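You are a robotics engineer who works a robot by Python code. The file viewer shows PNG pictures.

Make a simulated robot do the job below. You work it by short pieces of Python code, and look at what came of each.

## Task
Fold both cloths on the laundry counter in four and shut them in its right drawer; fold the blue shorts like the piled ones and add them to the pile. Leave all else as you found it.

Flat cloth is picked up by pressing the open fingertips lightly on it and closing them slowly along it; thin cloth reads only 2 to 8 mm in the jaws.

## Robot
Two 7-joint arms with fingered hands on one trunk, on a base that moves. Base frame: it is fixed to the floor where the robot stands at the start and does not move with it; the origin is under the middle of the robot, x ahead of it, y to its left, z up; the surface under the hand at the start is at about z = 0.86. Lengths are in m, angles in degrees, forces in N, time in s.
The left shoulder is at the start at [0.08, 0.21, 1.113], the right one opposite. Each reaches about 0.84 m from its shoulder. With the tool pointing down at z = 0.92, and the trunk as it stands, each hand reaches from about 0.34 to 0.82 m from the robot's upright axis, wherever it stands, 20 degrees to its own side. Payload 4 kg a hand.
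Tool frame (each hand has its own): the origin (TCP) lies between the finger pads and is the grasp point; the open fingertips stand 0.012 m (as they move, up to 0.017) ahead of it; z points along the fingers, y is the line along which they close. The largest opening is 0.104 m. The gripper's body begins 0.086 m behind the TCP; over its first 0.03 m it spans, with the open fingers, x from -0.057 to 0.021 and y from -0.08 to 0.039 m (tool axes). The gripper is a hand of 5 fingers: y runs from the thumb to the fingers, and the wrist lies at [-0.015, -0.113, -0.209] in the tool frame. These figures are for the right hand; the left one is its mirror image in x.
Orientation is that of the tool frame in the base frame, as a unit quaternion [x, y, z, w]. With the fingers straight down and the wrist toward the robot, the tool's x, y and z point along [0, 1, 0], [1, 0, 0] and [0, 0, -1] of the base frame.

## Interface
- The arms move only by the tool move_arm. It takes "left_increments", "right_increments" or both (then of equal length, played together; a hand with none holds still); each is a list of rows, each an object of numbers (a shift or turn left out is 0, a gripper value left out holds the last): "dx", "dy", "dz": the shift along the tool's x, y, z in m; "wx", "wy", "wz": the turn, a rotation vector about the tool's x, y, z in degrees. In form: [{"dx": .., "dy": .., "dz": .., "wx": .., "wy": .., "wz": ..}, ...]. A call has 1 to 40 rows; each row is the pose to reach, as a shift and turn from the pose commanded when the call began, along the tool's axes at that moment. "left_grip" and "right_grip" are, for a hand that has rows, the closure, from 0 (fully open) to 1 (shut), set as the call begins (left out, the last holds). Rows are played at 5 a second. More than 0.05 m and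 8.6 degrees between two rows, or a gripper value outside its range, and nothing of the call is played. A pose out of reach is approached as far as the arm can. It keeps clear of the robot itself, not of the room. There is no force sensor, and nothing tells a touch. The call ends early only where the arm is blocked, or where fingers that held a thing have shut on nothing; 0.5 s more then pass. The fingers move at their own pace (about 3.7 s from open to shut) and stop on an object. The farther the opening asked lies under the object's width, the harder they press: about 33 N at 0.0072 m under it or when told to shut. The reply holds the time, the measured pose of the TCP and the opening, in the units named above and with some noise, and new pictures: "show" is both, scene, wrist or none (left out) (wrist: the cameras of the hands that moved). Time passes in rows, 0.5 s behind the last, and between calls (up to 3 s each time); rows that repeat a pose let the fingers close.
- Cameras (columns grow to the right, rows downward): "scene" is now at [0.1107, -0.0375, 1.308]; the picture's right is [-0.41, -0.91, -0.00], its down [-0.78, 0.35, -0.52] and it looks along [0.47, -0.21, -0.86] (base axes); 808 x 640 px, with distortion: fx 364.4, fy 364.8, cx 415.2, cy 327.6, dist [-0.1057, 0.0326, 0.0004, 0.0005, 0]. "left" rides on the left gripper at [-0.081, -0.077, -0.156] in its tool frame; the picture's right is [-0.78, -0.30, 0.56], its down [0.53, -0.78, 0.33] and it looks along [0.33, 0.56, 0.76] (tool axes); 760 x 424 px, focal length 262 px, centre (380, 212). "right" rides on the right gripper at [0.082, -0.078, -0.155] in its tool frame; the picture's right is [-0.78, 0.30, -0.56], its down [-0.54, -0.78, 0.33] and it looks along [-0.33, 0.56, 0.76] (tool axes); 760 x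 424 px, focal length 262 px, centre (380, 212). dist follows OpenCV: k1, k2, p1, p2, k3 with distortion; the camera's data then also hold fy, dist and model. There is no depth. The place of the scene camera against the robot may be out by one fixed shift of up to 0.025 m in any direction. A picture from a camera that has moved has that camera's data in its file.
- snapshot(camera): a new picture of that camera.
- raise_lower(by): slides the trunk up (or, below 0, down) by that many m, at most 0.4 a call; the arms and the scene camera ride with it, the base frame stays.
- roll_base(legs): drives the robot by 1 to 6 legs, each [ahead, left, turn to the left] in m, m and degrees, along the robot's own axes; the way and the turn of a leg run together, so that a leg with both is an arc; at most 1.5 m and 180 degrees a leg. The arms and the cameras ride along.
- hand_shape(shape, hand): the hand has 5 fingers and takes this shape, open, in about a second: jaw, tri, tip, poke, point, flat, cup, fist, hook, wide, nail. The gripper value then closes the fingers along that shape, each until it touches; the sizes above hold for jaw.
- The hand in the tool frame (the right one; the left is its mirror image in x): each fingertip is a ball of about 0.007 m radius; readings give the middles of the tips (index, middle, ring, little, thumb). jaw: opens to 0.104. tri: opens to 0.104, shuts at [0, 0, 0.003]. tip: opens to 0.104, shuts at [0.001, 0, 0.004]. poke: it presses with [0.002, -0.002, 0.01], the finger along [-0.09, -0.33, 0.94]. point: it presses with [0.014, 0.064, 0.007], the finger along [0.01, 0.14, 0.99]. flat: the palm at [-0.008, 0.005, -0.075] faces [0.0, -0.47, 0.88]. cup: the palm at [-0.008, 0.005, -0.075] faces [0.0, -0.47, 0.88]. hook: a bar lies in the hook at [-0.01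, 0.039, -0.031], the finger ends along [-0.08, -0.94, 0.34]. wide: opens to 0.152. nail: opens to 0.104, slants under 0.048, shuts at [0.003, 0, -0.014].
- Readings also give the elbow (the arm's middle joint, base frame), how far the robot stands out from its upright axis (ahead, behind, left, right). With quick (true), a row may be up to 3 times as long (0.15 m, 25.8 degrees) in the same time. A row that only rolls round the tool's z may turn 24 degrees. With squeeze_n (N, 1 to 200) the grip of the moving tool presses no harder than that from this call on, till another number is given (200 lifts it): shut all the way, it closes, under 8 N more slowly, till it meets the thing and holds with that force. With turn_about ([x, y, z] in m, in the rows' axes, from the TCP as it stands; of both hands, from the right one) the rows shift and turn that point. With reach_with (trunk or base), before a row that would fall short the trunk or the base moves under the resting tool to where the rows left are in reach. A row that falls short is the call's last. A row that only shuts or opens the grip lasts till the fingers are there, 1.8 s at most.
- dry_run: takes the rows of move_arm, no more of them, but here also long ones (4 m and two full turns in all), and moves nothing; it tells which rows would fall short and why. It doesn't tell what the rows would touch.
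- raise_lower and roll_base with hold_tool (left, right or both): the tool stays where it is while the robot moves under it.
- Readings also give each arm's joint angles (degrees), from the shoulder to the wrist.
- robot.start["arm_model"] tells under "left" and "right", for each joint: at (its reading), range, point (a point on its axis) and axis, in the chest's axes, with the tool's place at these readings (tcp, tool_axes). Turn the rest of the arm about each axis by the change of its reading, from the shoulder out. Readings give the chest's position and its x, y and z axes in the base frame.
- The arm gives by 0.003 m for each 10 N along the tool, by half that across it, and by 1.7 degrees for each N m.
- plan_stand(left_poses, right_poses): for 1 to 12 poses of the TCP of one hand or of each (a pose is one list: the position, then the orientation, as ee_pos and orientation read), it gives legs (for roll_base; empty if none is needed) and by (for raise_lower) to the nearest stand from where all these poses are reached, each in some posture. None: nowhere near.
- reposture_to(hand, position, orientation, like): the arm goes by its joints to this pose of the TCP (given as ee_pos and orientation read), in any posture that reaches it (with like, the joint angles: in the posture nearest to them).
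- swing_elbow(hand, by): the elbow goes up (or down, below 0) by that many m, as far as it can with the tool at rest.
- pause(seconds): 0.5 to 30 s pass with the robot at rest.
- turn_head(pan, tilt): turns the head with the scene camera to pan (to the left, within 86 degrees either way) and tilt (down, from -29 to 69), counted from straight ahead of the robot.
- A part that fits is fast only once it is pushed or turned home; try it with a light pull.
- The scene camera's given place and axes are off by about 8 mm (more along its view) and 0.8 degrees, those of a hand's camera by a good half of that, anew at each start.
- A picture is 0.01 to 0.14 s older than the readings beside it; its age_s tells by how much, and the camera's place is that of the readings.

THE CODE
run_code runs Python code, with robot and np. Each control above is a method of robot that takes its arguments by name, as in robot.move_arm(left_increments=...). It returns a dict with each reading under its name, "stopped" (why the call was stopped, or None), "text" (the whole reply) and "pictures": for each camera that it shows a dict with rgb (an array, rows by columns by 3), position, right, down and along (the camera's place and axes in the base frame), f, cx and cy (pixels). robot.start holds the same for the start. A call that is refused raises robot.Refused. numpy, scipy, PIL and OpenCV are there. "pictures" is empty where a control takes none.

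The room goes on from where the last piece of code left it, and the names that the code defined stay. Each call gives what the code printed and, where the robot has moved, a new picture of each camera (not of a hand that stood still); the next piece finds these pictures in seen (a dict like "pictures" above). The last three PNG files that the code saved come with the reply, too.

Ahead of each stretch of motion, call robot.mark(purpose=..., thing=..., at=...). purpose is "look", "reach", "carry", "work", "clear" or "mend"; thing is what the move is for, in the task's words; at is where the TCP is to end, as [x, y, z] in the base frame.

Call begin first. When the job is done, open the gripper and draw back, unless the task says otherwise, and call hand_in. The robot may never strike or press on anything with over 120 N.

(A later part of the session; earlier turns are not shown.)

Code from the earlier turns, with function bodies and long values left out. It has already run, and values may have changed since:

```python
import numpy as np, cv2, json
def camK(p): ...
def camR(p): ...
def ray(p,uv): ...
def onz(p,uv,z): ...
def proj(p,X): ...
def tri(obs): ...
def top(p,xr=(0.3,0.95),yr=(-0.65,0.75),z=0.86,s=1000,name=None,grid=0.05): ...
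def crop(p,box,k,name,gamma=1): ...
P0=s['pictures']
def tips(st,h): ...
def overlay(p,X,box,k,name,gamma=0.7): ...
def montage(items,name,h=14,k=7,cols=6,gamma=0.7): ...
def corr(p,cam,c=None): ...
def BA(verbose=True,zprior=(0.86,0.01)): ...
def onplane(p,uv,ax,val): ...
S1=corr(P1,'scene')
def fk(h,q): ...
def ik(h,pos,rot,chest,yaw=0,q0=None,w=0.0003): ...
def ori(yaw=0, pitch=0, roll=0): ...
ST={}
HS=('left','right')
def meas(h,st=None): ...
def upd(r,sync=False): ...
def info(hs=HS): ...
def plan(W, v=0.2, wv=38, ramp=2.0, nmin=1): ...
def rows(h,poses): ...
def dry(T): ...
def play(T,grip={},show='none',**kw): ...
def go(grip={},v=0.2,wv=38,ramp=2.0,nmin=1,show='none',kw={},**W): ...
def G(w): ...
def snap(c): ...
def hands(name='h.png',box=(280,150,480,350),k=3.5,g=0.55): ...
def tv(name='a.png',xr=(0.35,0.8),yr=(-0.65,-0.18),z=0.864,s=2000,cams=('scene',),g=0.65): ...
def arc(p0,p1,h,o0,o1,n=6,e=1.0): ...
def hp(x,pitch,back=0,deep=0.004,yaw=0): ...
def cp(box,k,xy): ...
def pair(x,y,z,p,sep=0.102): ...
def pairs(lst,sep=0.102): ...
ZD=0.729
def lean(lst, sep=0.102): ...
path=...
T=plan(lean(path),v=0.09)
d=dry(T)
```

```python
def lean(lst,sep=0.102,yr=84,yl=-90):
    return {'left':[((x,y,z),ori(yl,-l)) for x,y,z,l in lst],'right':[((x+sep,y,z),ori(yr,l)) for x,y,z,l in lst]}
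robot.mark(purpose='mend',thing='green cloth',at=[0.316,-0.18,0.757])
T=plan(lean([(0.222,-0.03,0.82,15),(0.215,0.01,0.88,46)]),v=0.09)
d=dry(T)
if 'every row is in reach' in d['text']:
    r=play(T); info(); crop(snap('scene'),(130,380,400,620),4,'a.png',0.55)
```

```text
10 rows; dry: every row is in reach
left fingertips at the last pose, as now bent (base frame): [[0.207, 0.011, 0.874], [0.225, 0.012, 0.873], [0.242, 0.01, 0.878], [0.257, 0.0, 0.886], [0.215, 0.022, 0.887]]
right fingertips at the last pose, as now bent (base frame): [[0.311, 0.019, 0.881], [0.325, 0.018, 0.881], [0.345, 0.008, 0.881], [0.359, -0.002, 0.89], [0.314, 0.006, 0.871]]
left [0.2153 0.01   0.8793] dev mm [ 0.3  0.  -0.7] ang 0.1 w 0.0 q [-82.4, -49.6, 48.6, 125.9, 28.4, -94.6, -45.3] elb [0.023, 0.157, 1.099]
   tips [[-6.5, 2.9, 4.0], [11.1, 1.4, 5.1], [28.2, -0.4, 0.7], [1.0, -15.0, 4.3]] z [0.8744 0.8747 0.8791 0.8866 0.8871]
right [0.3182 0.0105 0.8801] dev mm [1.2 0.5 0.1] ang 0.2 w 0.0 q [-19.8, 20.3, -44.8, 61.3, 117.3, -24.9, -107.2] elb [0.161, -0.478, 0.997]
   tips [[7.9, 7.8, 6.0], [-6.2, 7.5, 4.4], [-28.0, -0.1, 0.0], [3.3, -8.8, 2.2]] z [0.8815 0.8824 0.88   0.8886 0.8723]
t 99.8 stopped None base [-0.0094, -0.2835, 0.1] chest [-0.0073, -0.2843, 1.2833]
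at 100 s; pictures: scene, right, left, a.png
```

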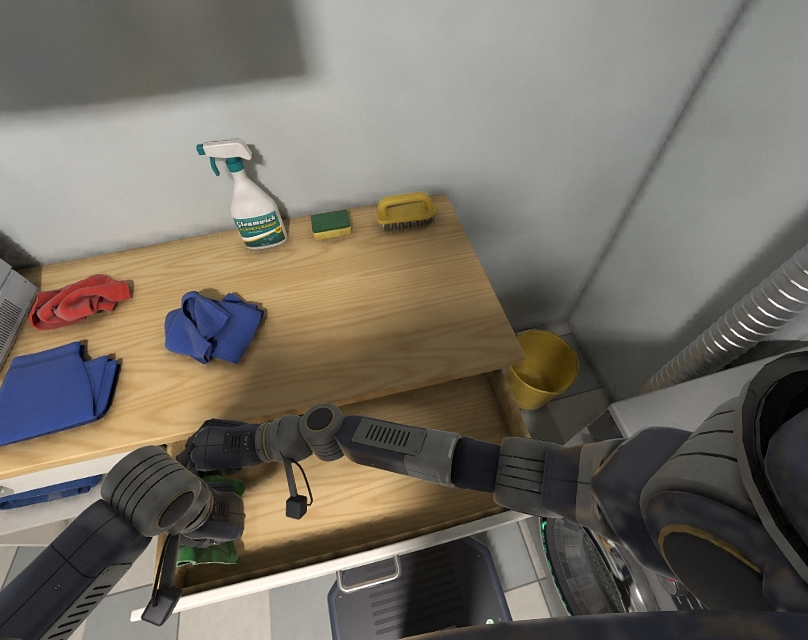

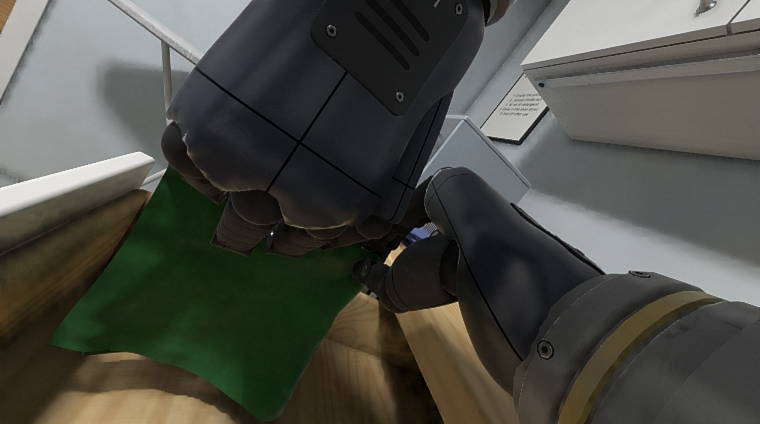

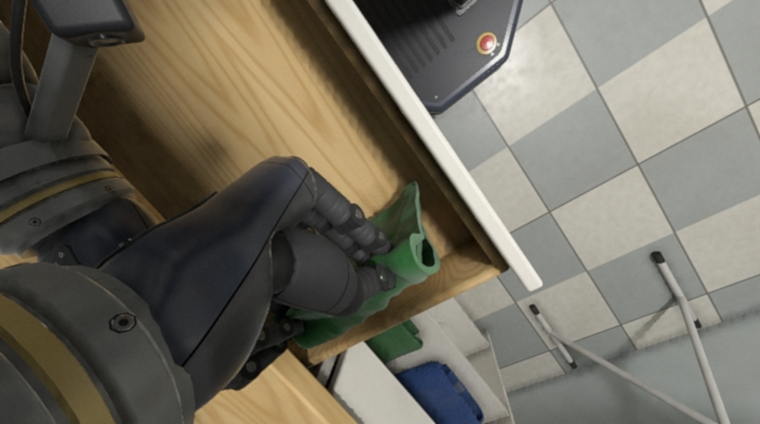

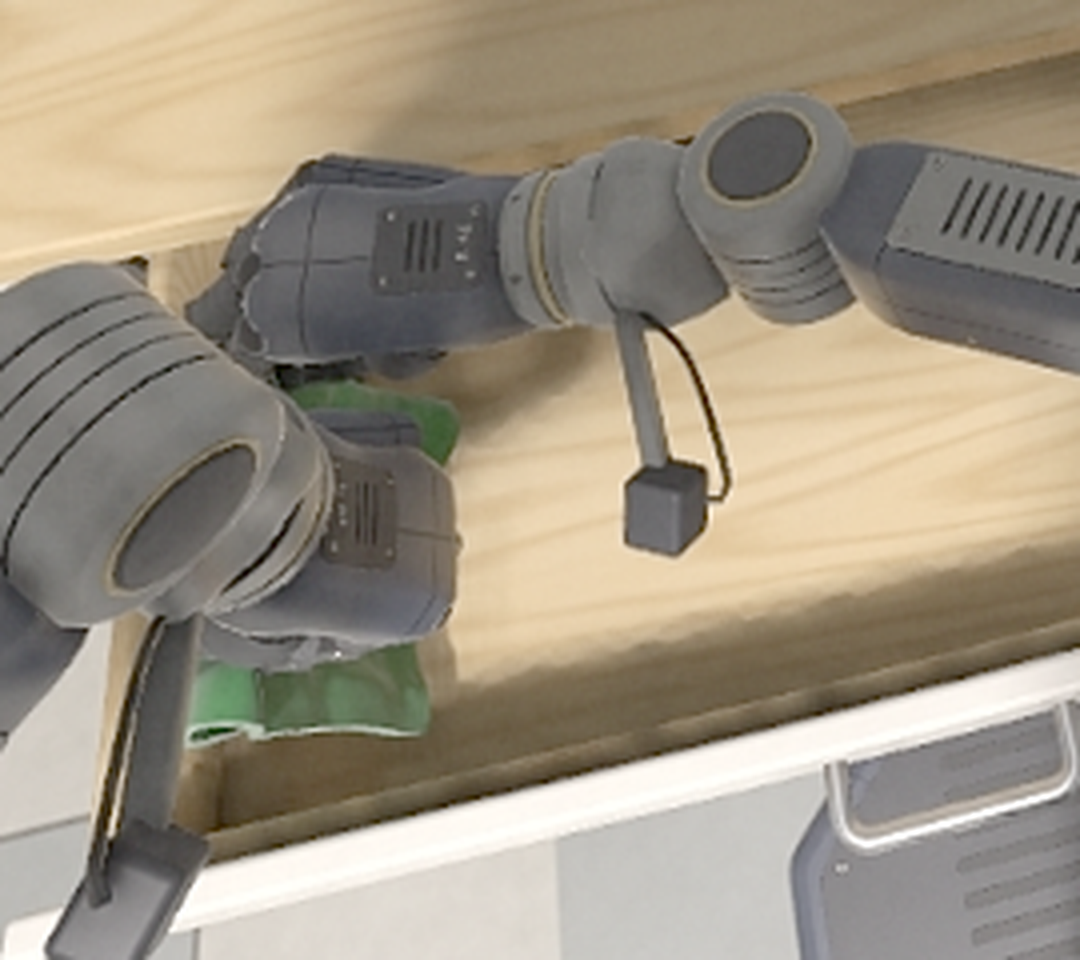

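```python
C={c:snap(c) for c in ('scene','left','right')}
print(tri([(C['right'],(51,345)),(C['left'],(415,182)),(C['scene'],(236.5,562))]))
print(tri([(C['right'],(272,419)),(C['scene'],(243.5,481))]))
```

```text
(array([0.1839, 0.0019, 0.7501]), [0.0023127854020685464, 0.0028716505604734046, 0.000600385707853832])
(array([ 0.3237, -0.0119,  0.7455]), [0.0015248576440366139, 0.0015248576440366852])
at 101 s; pictures: none, as the robot has not moved
```

```python
T=plan(lean([(0.213,-0.005,0.857,46),(0.212,-0.065,0.835,46),(0.212,-0.125,0.80,47),(0.212,-0.19,0.757,48)]),v=0.08)
d=dry(T)
if 'every row is in reach' in d['text']:
    r=play(T); info(); tv(z=0.735,xr=(0.12,0.45),yr=(-0.3,0.1)); tv('c.png',z=0.735,xr=(0.15,0.42),yr=(-0.25,0.03),cams=('left','right'),s=2500,g=0.45)
```

```text
17 rows; dry: every row is in reach
left fingertips at the last pose, as now bent (base frame): [[0.205, -0.189, 0.752], [0.223, -0.188, 0.752], [0.24, -0.19, 0.756], [0.255, -0.2, 0.763], [0.213, -0.177, 0.765]]
right fingertips at the last pose, as now bent (base frame): [[0.307, -0.179, 0.76], [0.321, -0.182, 0.759], [0.342, -0.192, 0.758], [0.356, -0.202, 0.766], [0.311, -0.194, 0.75]]
left [ 0.2118 -0.1913  0.7568] dev mm [-0.2 -1.3 -0.2] ang 0.0 w 0.0 q [-87.8, -7.2, 31.7, 91.3, -2.4, -94.1, -34.2] elb [0.057, -0.021, 0.987]
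   tips [[-6.5, 2.9, 4.0], [11.1, 1.4, 5.1], [28.2, -0.4, 0.7], [1.0, -15.0, 4.3]] z [0.752  0.7523 0.7566 0.7638 0.7651]
right [ 0.3142 -0.1905  0.7577] dev mm [ 0.2 -0.5  0.7] ang 0.2 w 0.0 q [8.0, 2.9, -28.0, 49.6, 103.7, -67.0, -129.2] elb [0.068, -0.505, 0.982]
   tips [[7.9, 7.8, 6.0], [-5.6, 7.3, 6.7], [-28.0, -0.1, 0.0], [2.9, -7.8, 1.9]] z [0.7595 0.7586 0.7576 0.7659 0.7506]
t 105.0 stopped None base [-0.0094, -0.2835, 0.1] chest [-0.0074, -0.2858, 1.2826]
at 105 s; pictures: scene, right, left, a.png, c.png
```

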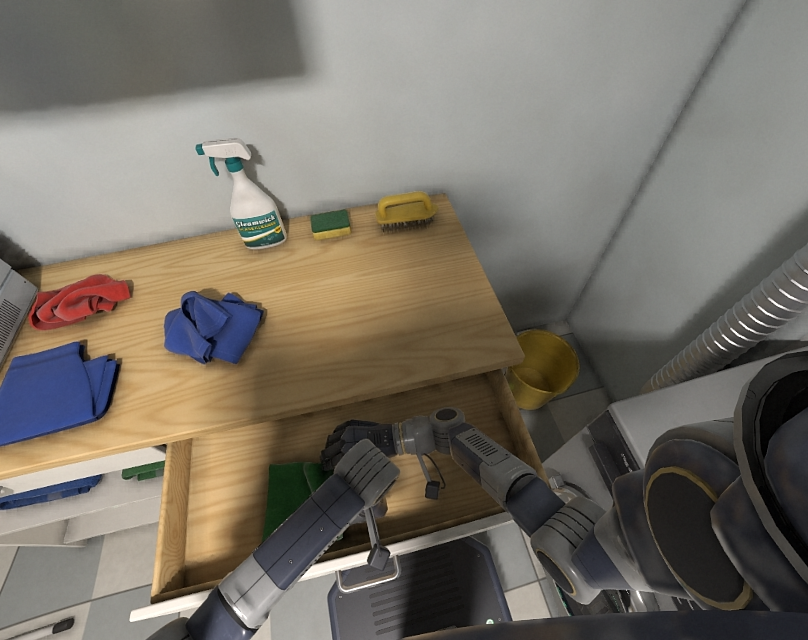

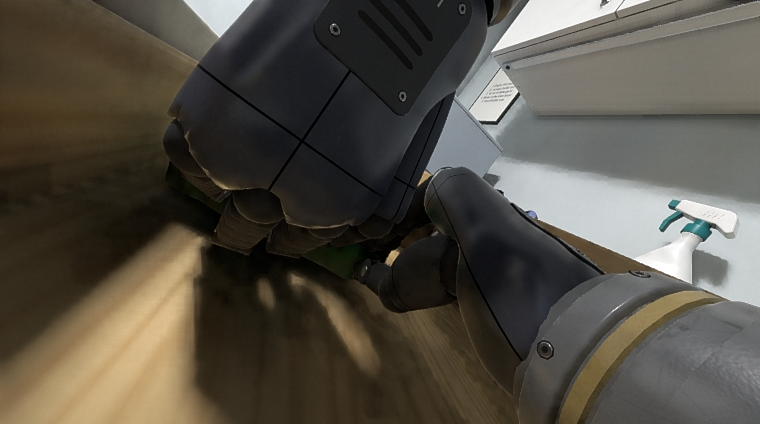

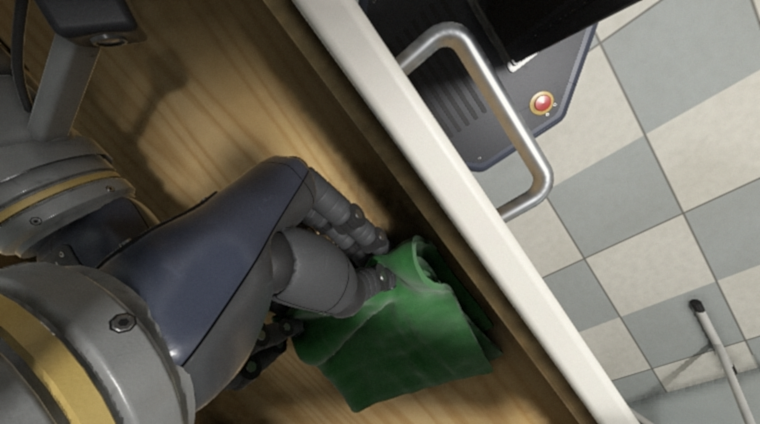

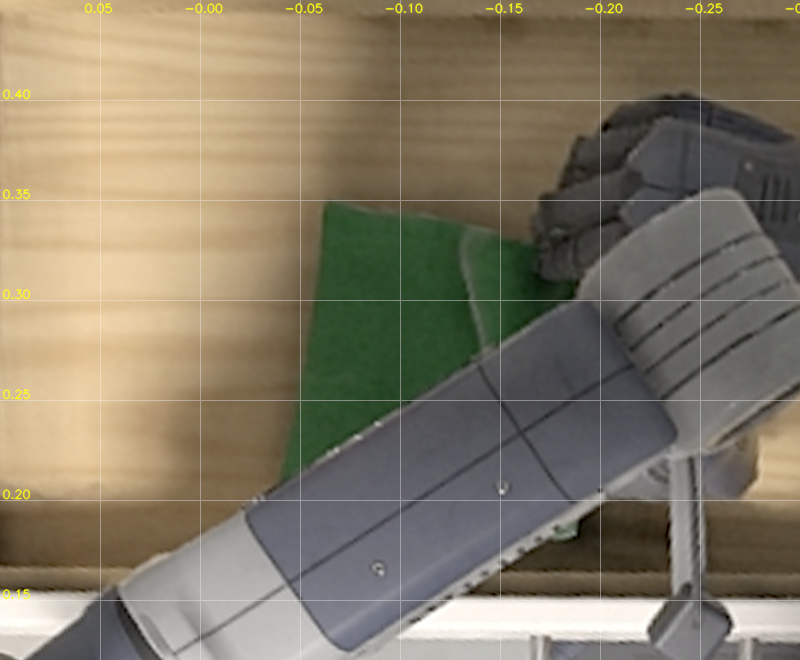

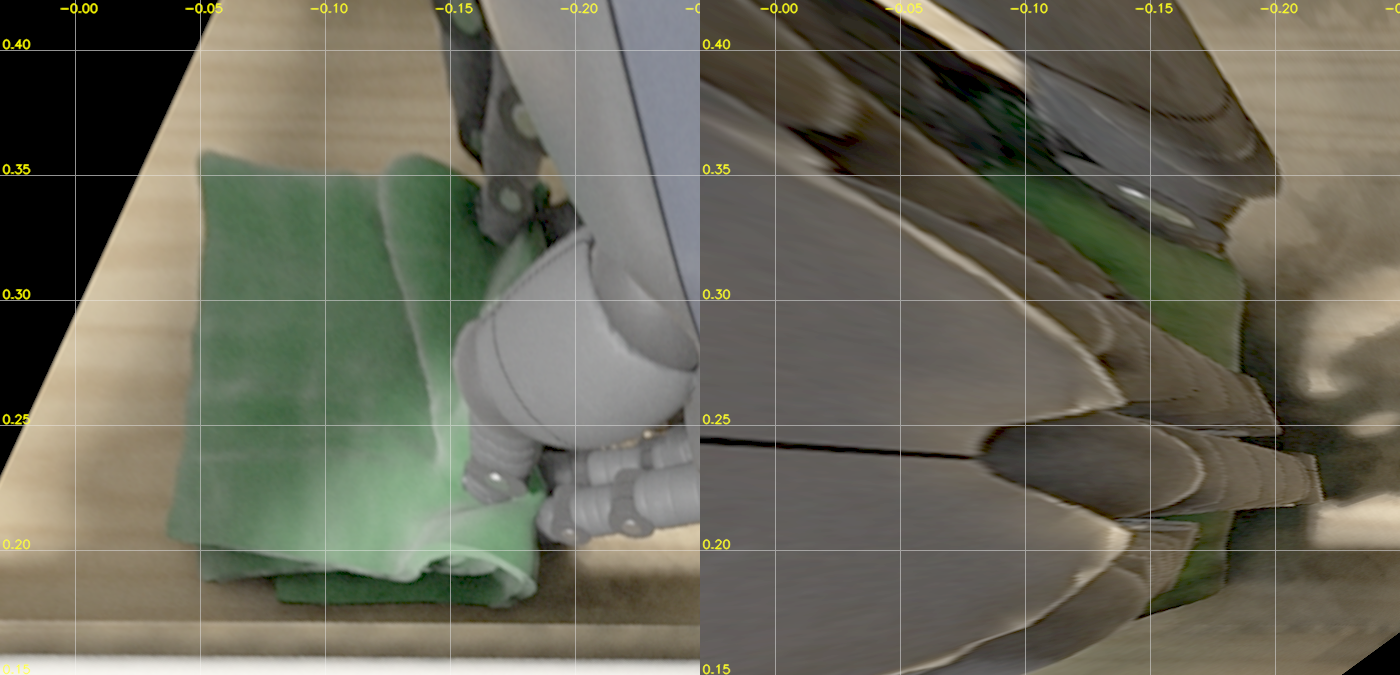

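```python
robot.mark(purpose='clear',thing='green cloth',at=[0.316,-0.30,0.88])
r=go(**lean([(0.212,-0.198,0.760,48)]),grip={'left':G(0.03),'right':G(0.03)},nmin=5)
T=plan({'left':[((0.212,-0.235,0.79),ori(-90,-42)),((0.225,-0.22,0.88),ori(-90,-15))],'right':[((0.314,-0.235,0.79),ori(84,42)),((0.325,-0.27,0.88),ori(86,25))]},v=0.12)
d=dry(T)
if 'every row is in reach' in d['text']:
    r=play(T); info(); tv(z=0.735,xr=(0.12,0.45),yr=(-0.3,0.1)); tv('c.png',z=0.735,xr=(0.15,0.42),yr=(-0.25,0.03),cams=('left','right'),s=2500,g=0.45)
```

```text
9 rows; dry: every row is in reach
left fingertips at the last pose, as now bent (base frame): [[0.219, -0.24, 0.87], [0.236, -0.24, 0.87], [0.252, -0.242, 0.874], [0.268, -0.246, 0.885], [0.225, -0.197, 0.883]]
right fingertips at the last pose, as now bent (base frame): [[0.321, -0.247, 0.886], [0.338, -0.249, 0.887], [0.355, -0.251, 0.89], [0.368, -0.256, 0.902], [0.324, -0.289, 0.868]]
left [ 0.2246 -0.2205  0.8796] dev mm [-0.4 -0.5 -0.4] ang 0.3 w 0.0307 q [-77.5, -18.1, 40.2, 122.1, 28.2, -92.3, -45.1] elb [0.034, 0.027, 1.002]
   tips [[-6.4, 22.6, 3.2], [11.1, 22.0, 4.0], [26.8, 22.4, 0.2], [-0.2, -23.1, 2.8]] z [0.8707 0.8701 0.8737 0.8852 0.8828]
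right [ 0.3253 -0.2691  0.8806] dev mm [0.3 0.9 0.6] ang 0.2 w 0.0325 q [12.8, -4.5, -18.9, 97.7, 59.8, -82.5, -82.2] elb [0.029, -0.493, 0.985]
   tips [[5.5, 22.0, 4.5], [-10.9, 21.1, 2.6], [-28.0, 21.5, -0.3], [0.8, -22.8, 3.4]] z [0.8859 0.8872 0.89   0.9022 0.8679]
t 110.1 stopped None base [-0.0094, -0.2835, 0.1] chest [-0.0076, -0.2857, 1.2821]
at 110 s; pictures: scene, right, left, a.png, c.png
```

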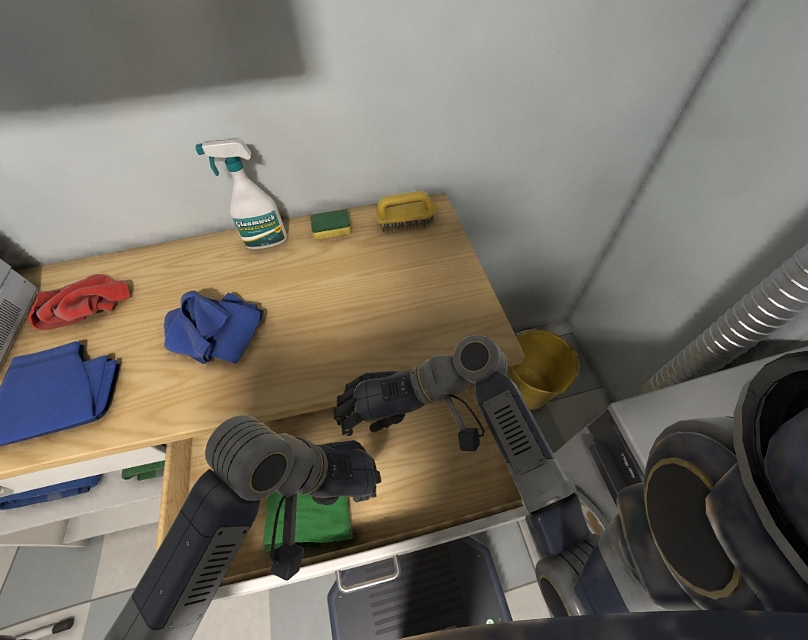

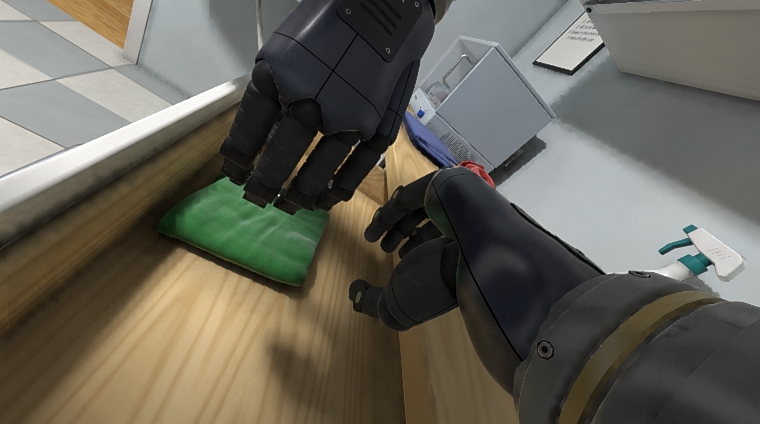

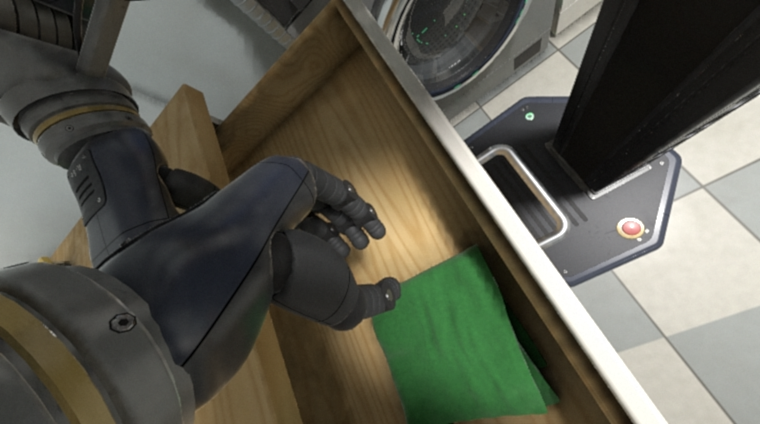

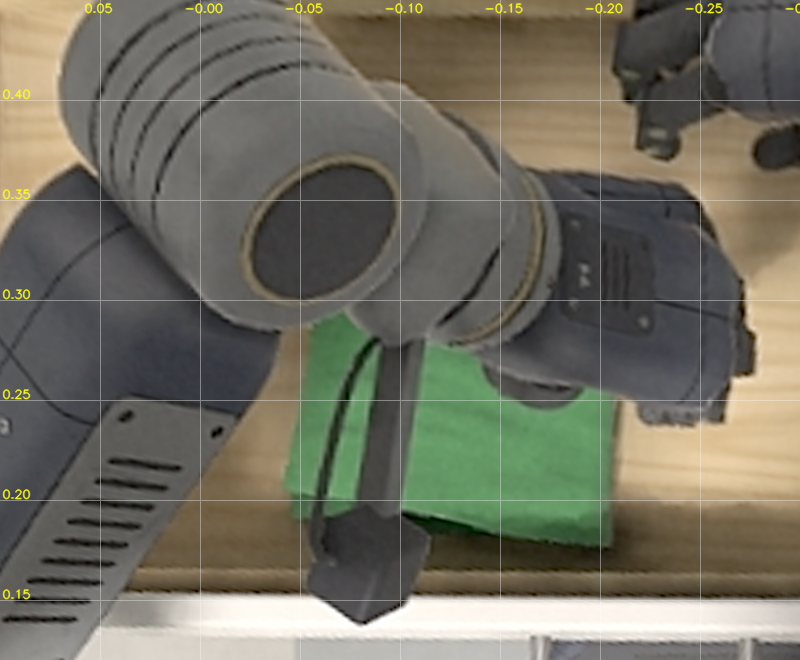

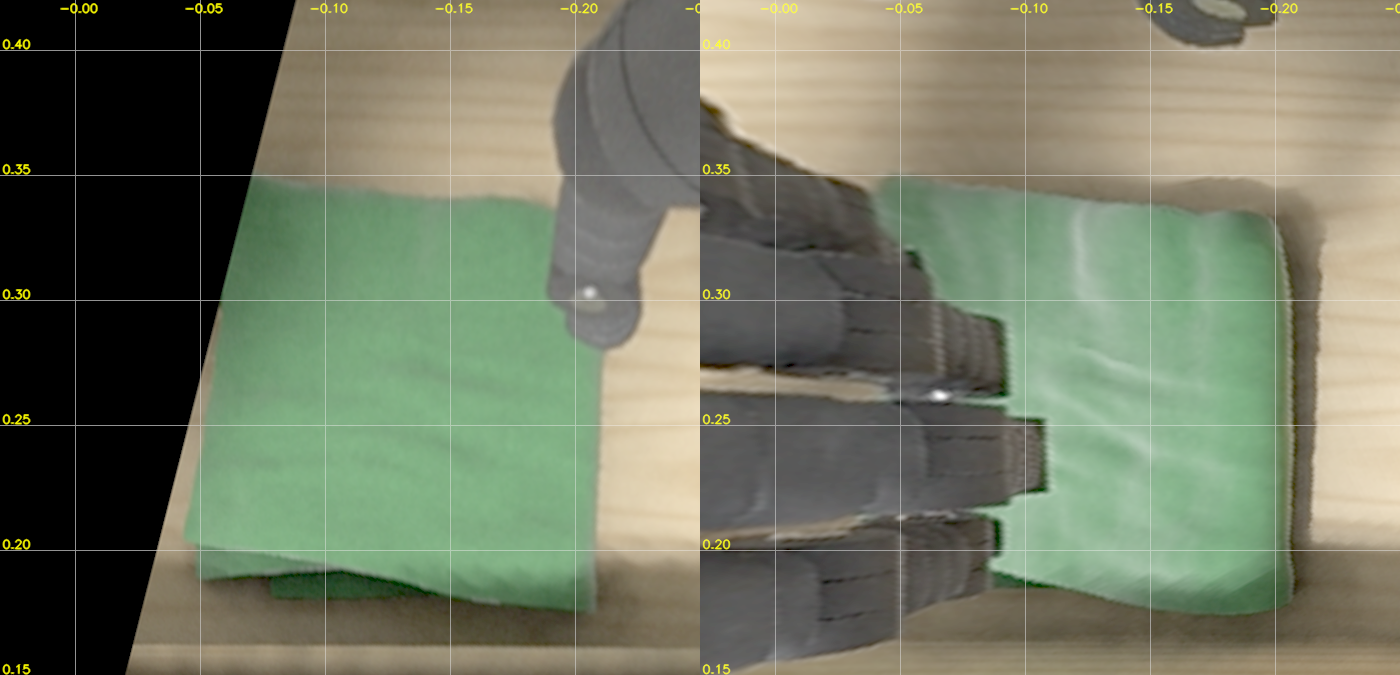

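```python
robot.mark(purpose='reach',thing='red cloth',at=[0.45,0.36,1.03])
T=plan({'left':[((0.28,-0.12,0.97),ori(-55,5)),((0.40,-0.0,1.02),ori(-10,18))],'right':[((0.34,-0.35,0.96),ori(55,18)),((0.39,-0.47,1.0),ori(15,15))]},v=0.2)
d=dry(T)
if 'every row is in reach' in d['text']:
    r=play(T,grip={'left':G(0.04),'right':G(0.04)})
    r=upd(robot.roll_base(legs=[[0.06,0.38,0]]),True)
    r=upd(robot.turn_head(pan=5,tilt=50),True); info()
```

```text
14 rows; dry: every row is in reach
left fingertips at the last pose, as now bent (base frame): [[0.42, -0.01, 1.023], [0.423, 0.007, 1.023], [0.425, 0.023, 1.027], [0.425, 0.039, 1.038], [0.379, 0.004, 1.01]]
right fingertips at the last pose, as now bent (base frame): [[0.41, -0.458, 1.003], [0.414, -0.474, 1.004], [0.418, -0.491, 1.006], [0.421, -0.505, 1.019], [0.369, -0.475, 0.992]]
left [0.459  0.3741 1.0193] dev mm [0. 0. 0.] ang 0.0 w 0.0398 q [-53.4, -12.1, 84.3, 128.7, 41.6, -77.4, -25.8] elb [0.075, 0.34, 0.99]
   tips [[-5.7, 26.9, 3.9], [11.2, 26.8, 5.0], [26.0, 27.5, 0.5], [-0.3, -27.4, 2.5]] z [1.024  1.0228 1.0272 1.039  1.0084]
right [ 0.4487 -0.0947  1.0007] dev mm [0. 0. 0.] ang 0.0 w 0.0413 q [28.3, -10.7, -15.9, 133.9, 20.0, -76.4, -25.0] elb [0.061, -0.09, 0.991]
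   tips [[5.6, 27.4, 4.4], [-11.1, 26.7, 3.2], [-28.0, 27.0, 0.2], [0.1, -28.4, 3.4]] z [1.0036 1.0046 1.0076 1.0195 0.99  ]
t 117.5 stopped None base [0.053, 0.0919, -0.1] chest [0.0513, 0.09, 1.2824]
at 117 s; pictures: scene, right, left
```

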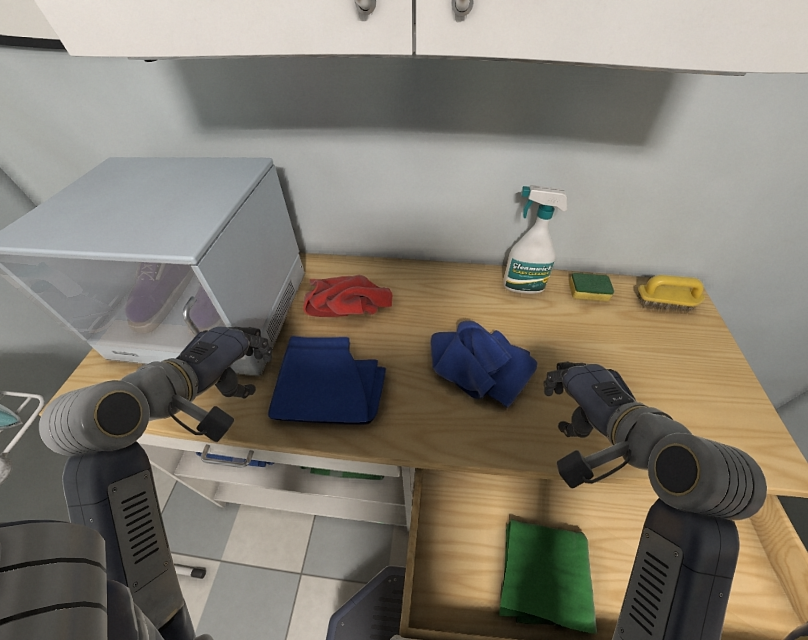

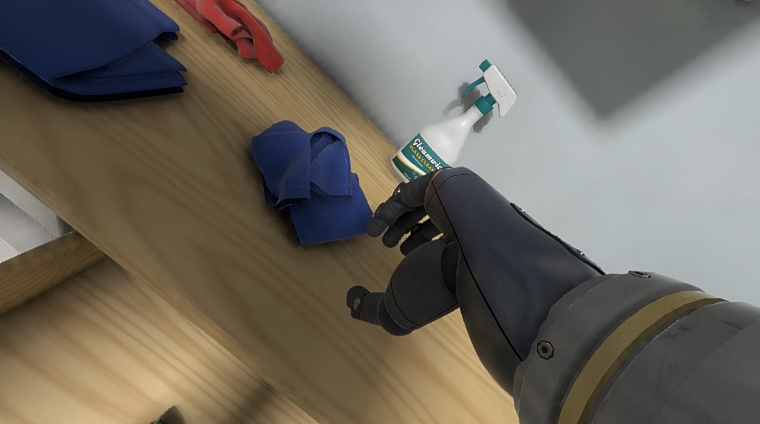

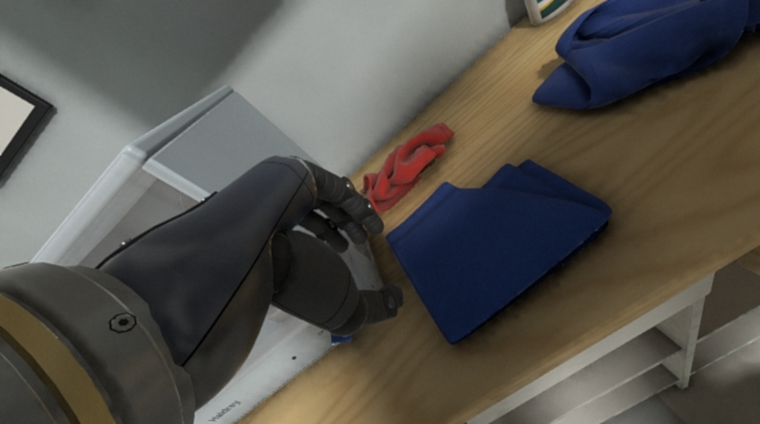

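```python
def snapn(c,n=6):
    ps=[snap(c) for i in range(n)]; q=dict(ps[0]); q['rgb']=np.mean([p['rgb'] for p in ps],axis=0).round().astype(np.uint8); return q
P7={c:snapn(c) for c in ('scene','left','right')}
crop(P7['scene'],(290,260,410,330),10,'a.png',0.7)
crop(P7['left'],(350,105,470,225),8,'b.png',0.6)
crop(P7['right'],(220,100,400,260),6,'c.png',0.5)
for x in (0.6,0.63,0.66): print('cab',[onplane(P7['scene'],uv,0,x) for uv in [(72,54),(413,56),(800,70)]])
print('dryer',onz(P7['scene'],[(260,378),(304,275)],0.8605),onplane(P7['scene'],(196,262),0,0.55))
print(P7['scene']['position'])
```

```text
cab [array([0.6   , 0.5085, 1.4065]), array([0.6   , 0.1383, 1.4036]), array([ 0.6   , -0.2298,  1.4066])]
cab [array([0.63  , 0.5377, 1.4004]), array([0.63  , 0.1412, 1.3973]), array([ 0.63  , -0.2531,  1.4005])]
cab [array([0.66  , 0.5669, 1.3944]), array([0.66  , 0.1441, 1.391 ]), array([ 0.66  , -0.2764,  1.3945])]
dryer [[0.5416 0.4524 0.8605]
 [0.8579 0.4505 0.8605]] [0.55   0.4535 1.1615]
[0.1781 0.0979 1.4922]
at 117 s; pictures: a.png, b.png, c.png
```

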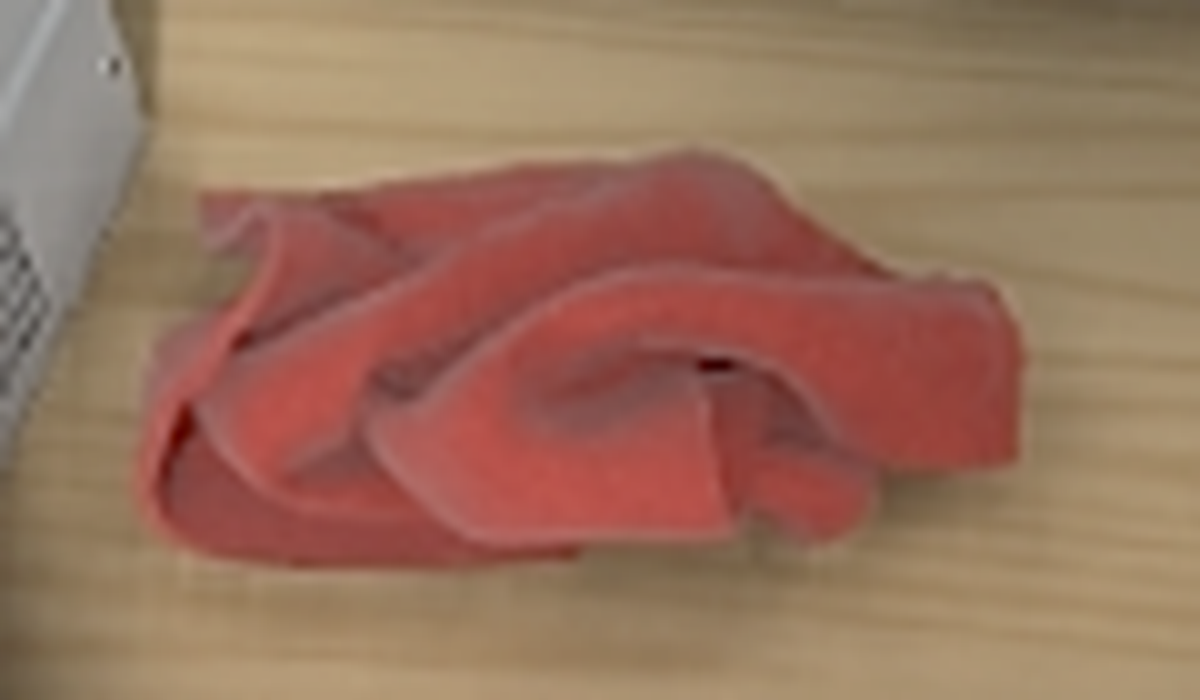

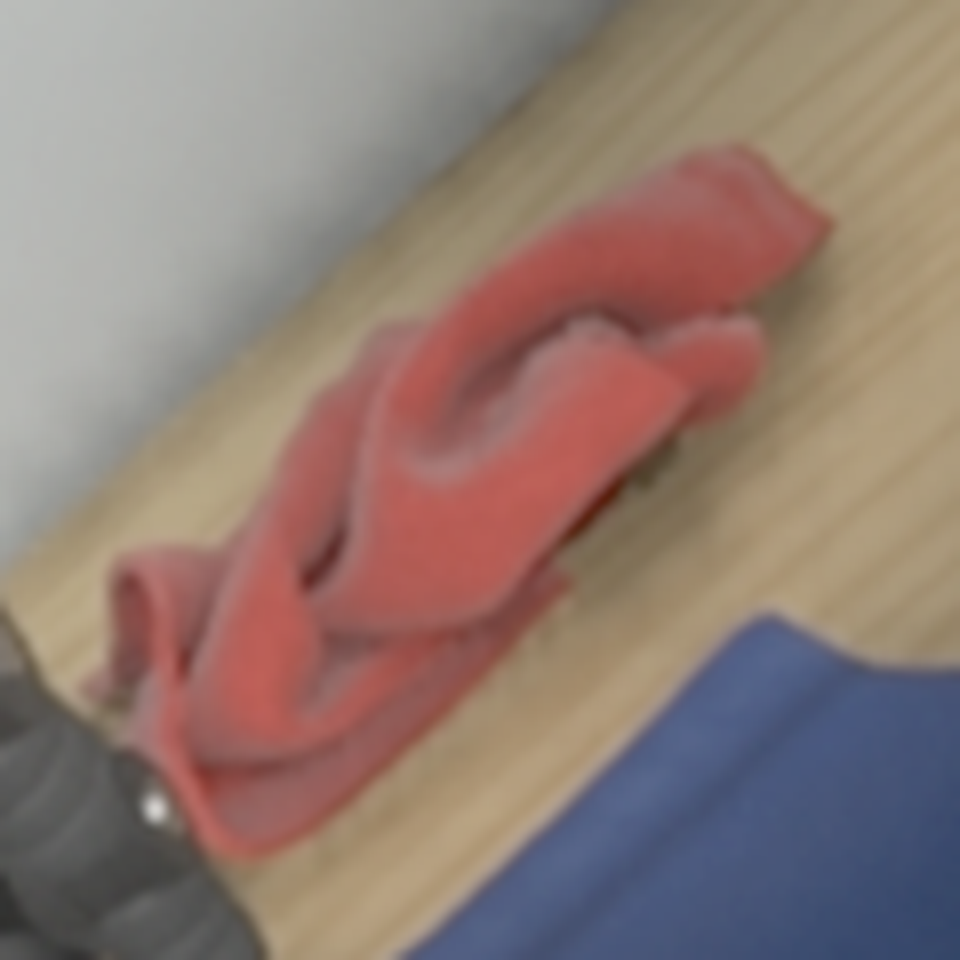

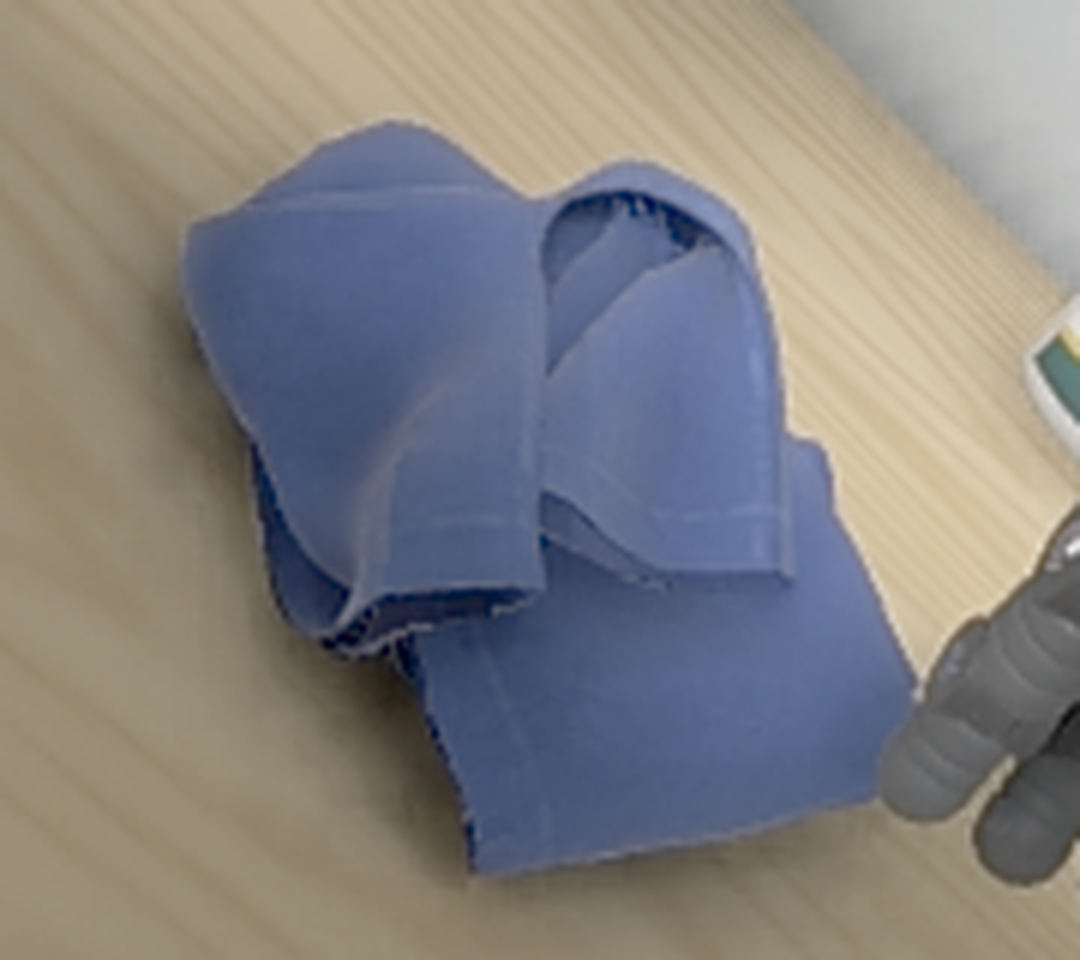

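```python
bs=(290,260);bl=(350,105)
pts={'A':[(P7['scene'],cp(bs,10,(735,535))),(P7['left'],cp(bl,8,(692,390))),(S1,cp((290,190),6,(893,318)))],
'B':[(P7['scene'],cp(bs,10,(580,555))),(P7['left'],cp(bl,8,(570,580))),(S1,cp((290,190),6,(792,325)))],
'D':[(P7['scene'],cp(bs,10,(1018,460))),(P7['left'],cp(bl,8,(835,222))),(S1,cp((290,190),6,(1083,338)))],
'C':[(P7['scene'],cp(bs,10,(202,190))),(P7['left'],cp(bl,8,(82,688)))],
'D2':[(P7['scene'],cp(bs,10,(985,285))),(P7['left'],cp(bl,8,(740,147))),(S1,cp((290,190),6,(1095,228)))],
'A2':[(P7['scene'],cp(bs,10,(695,375))),(P7['left'],cp(bl,8,(590,322))),(S1,cp((290,190),6,(890,222)))],
'A3':[(P7['scene'],cp(bs,10,(475,540))),(P7['left'],cp(bl,8,(490,612))),(S1,cp((290,190),6,(725,295)))]}
for k,v in pts.items(): print(k,tri(v))
crop(P7['right'],(160,0,310,90),8,'a.png',0.6)
crop(P0['scene'],(15,190,165,285),8,'b.png',0.7)
```

```text
A (array([0.712 , 0.2634, 0.8908]), [0.0005875985791023436, 0.00019157740258991232, 0.0005759354231362303])
B (array([0.726 , 0.3069, 0.8649]), [0.001853707085023605, 0.0006725034329954147, 0.0015103216076640202])
D (array([0.7619, 0.2084, 0.8675]), [0.0015395493707348956, 0.0001641096683977274, 0.0014831107980871976])
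C (array([0.8369, 0.4264, 0.8683]), [0.000904339412916394, 0.0009043394129163619])
D2 (array([0.7881, 0.2157, 0.8925]), [0.005164628025569674, 0.008275558060612228, 0.003349575327010414])
A2 (array([0.7337, 0.2728, 0.9126]), [0.004667918698102354, 0.00605930768924875, 0.0025038734205690507])
A3 (array([0.7113, 0.3255, 0.8826]), [0.002080791191196309, 0.0006166733107077806, 0.002052736265557677])
at 117 s; pictures: a.png, b.png
```

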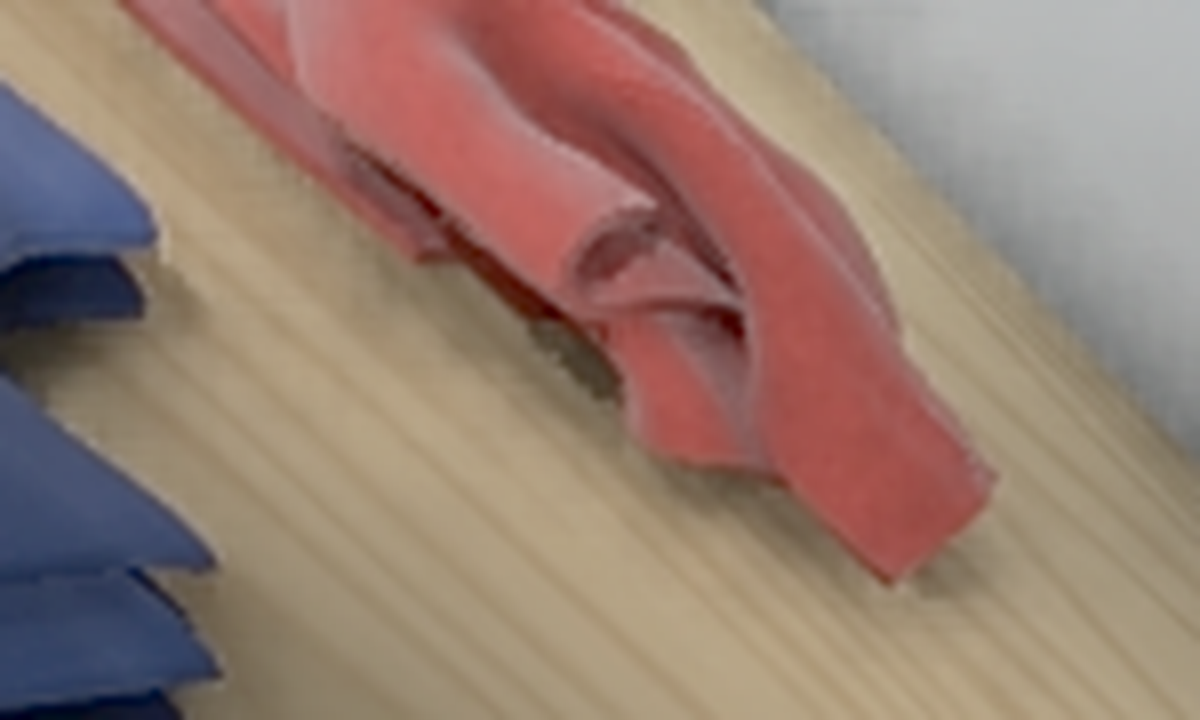

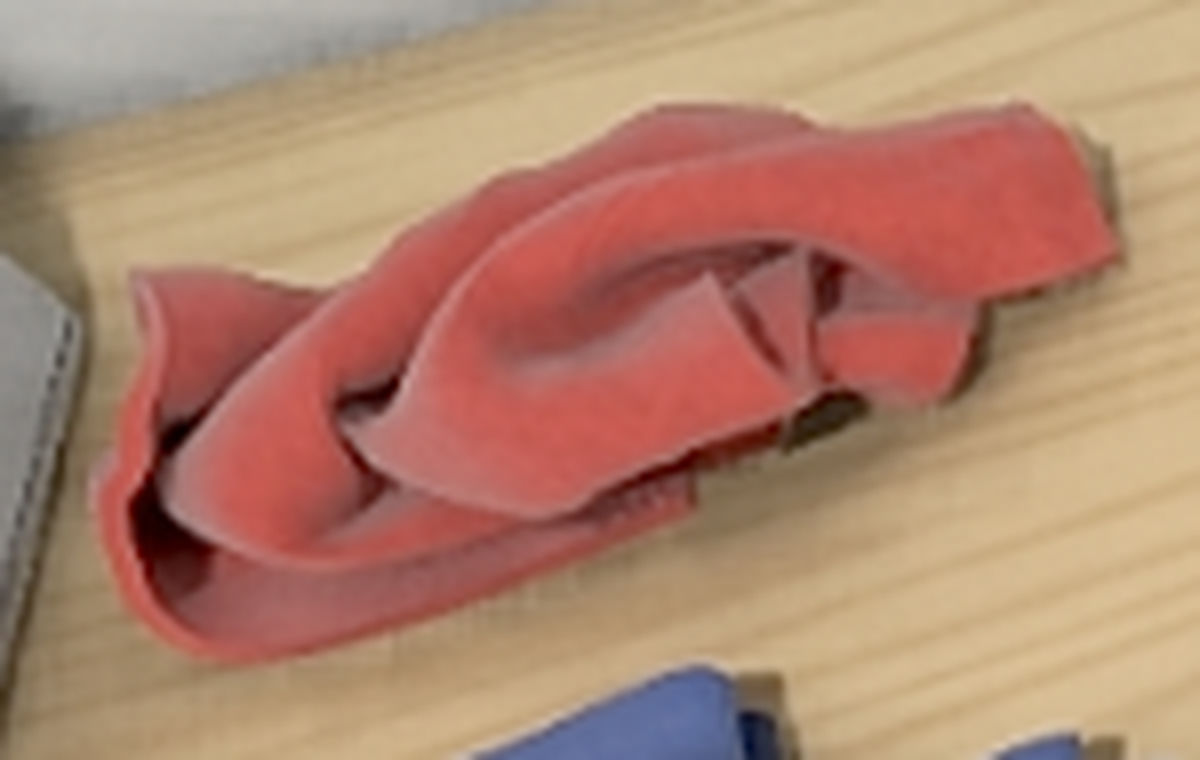

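```python
robot.mark(purpose='reach',thing='red cloth',at=[0.782,0.218,0.877])
T=plan({'left':[((0.64,0.27,1.0),ori(-5,10)),((0.775,0.218,0.945),ori(0,3))]},v=0.2)
d=dry(T)
if 'every row is in reach' in d['text']:
    r=play(T,grip={'left':G(0.05)}); info(['left'])
    P8={c:snapn(c) for c in ('scene','left')}
    crop(P8['left'],(250,120,490,360),4.5,'a.png',0.6)
```

```text
12 rows; dry: every row is in reach
left fingertips at the last pose, as now bent (base frame): [[0.802, 0.213, 0.942], [0.802, 0.23, 0.943], [0.803, 0.246, 0.947], [0.803, 0.261, 0.959], [0.747, 0.219, 0.941]]
left [0.775  0.2178 0.9443] dev mm [ 0.  -0.2 -0.7] ang 0.3 w 0.0486 q [-24.6, 60.0, 49.3, 44.7, -34.9, -52.8, -9.5] elb [0.354, 0.18, 1.121]
   tips [[-6.3, 32.3, 3.9], [10.9, 32.2, 4.5], [26.9, 32.4, 0.0], [0.1, -32.2, 2.9]] z [0.942  0.9414 0.9459 0.958  0.9399]
t 121.2 stopped None base [0.053, 0.0919, -0.1] chest [0.0529, 0.0891, 1.2825]
at 121 s; pictures: scene, left, a.png
```

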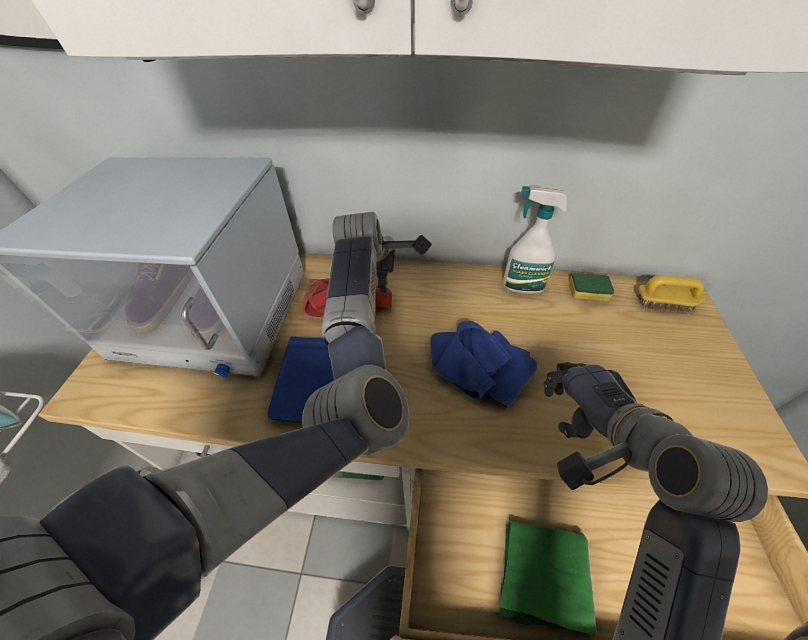

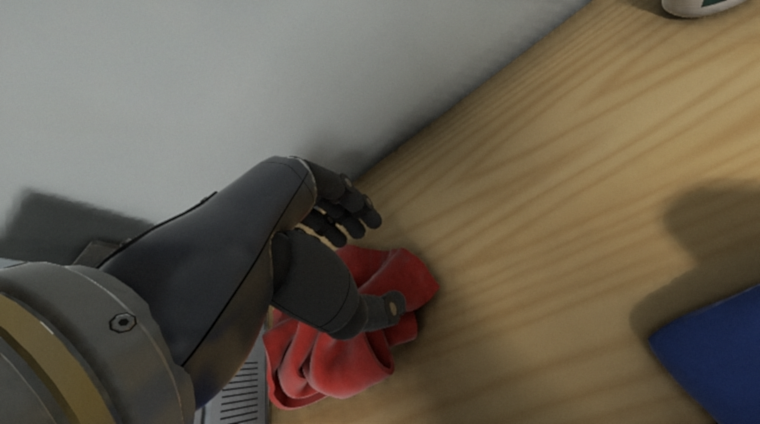

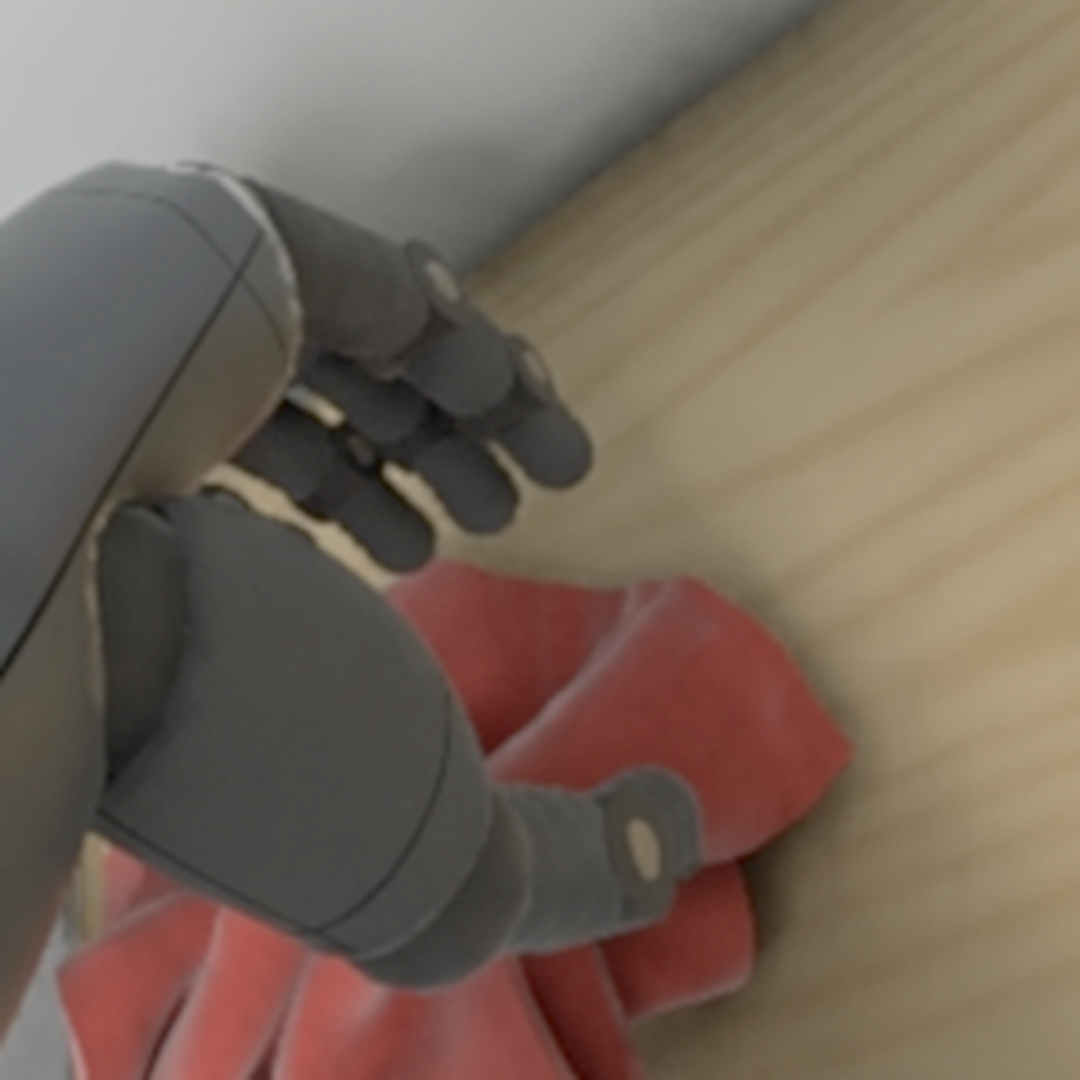

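```python
print(tri(pts['D']+[(P8['left'],cp((250,120),4.5,(853,750)))]))
print([onz(P8['left'],cp((250,120),4.5,(685,577)),z) for z in (0.875,0.885,0.895)],[onz(P7['scene'],cp(bs,10,(985,283)),z) for z in (0.875,0.885,0.895)])
r=go(left=[((0.781,0.219,0.89),ori(0,1)),((0.781,0.219,0.8725),ori(0,1))],v=[0.1,0.05]); info(['left'])
crop(snapn('left'),(280,150,480,350),4,'a.png',0.6)
```

```text
(array([0.764 , 0.2084, 0.866 ]), [0.0011971380766191508, 0.0006119888699758944, 0.0019306566118148848, 0.000592920877337215])
[array([0.8119, 0.2247, 0.875 ]), array([0.8064, 0.2208, 0.885 ]), array([0.8008, 0.2168, 0.895 ])] [array([0.8138, 0.2216, 0.875 ]), array([0.8035, 0.2196, 0.885 ]), array([0.7932, 0.2176, 0.895 ])]
left [0.7813 0.2198 0.8727] dev mm [0.3 0.8 0.2] ang 0.1 w 0.0489 q [-18.0, 59.3, 47.4, 28.4, -37.3, -41.8, -4.2] elb [0.364, 0.208, 1.118]
   tips [[-6.3, 32.3, 3.9], [10.9, 32.2, 4.5], [26.9, 32.4, 0.0], [0.1, -32.2, 2.9]] z [0.8694 0.8688 0.8733 0.8855 0.8692]
t 122.9 stopped None base [0.053, 0.0919, -0.1] chest [0.0527, 0.0892, 1.2826]
at 123 s; pictures: scene, left, a.png
```

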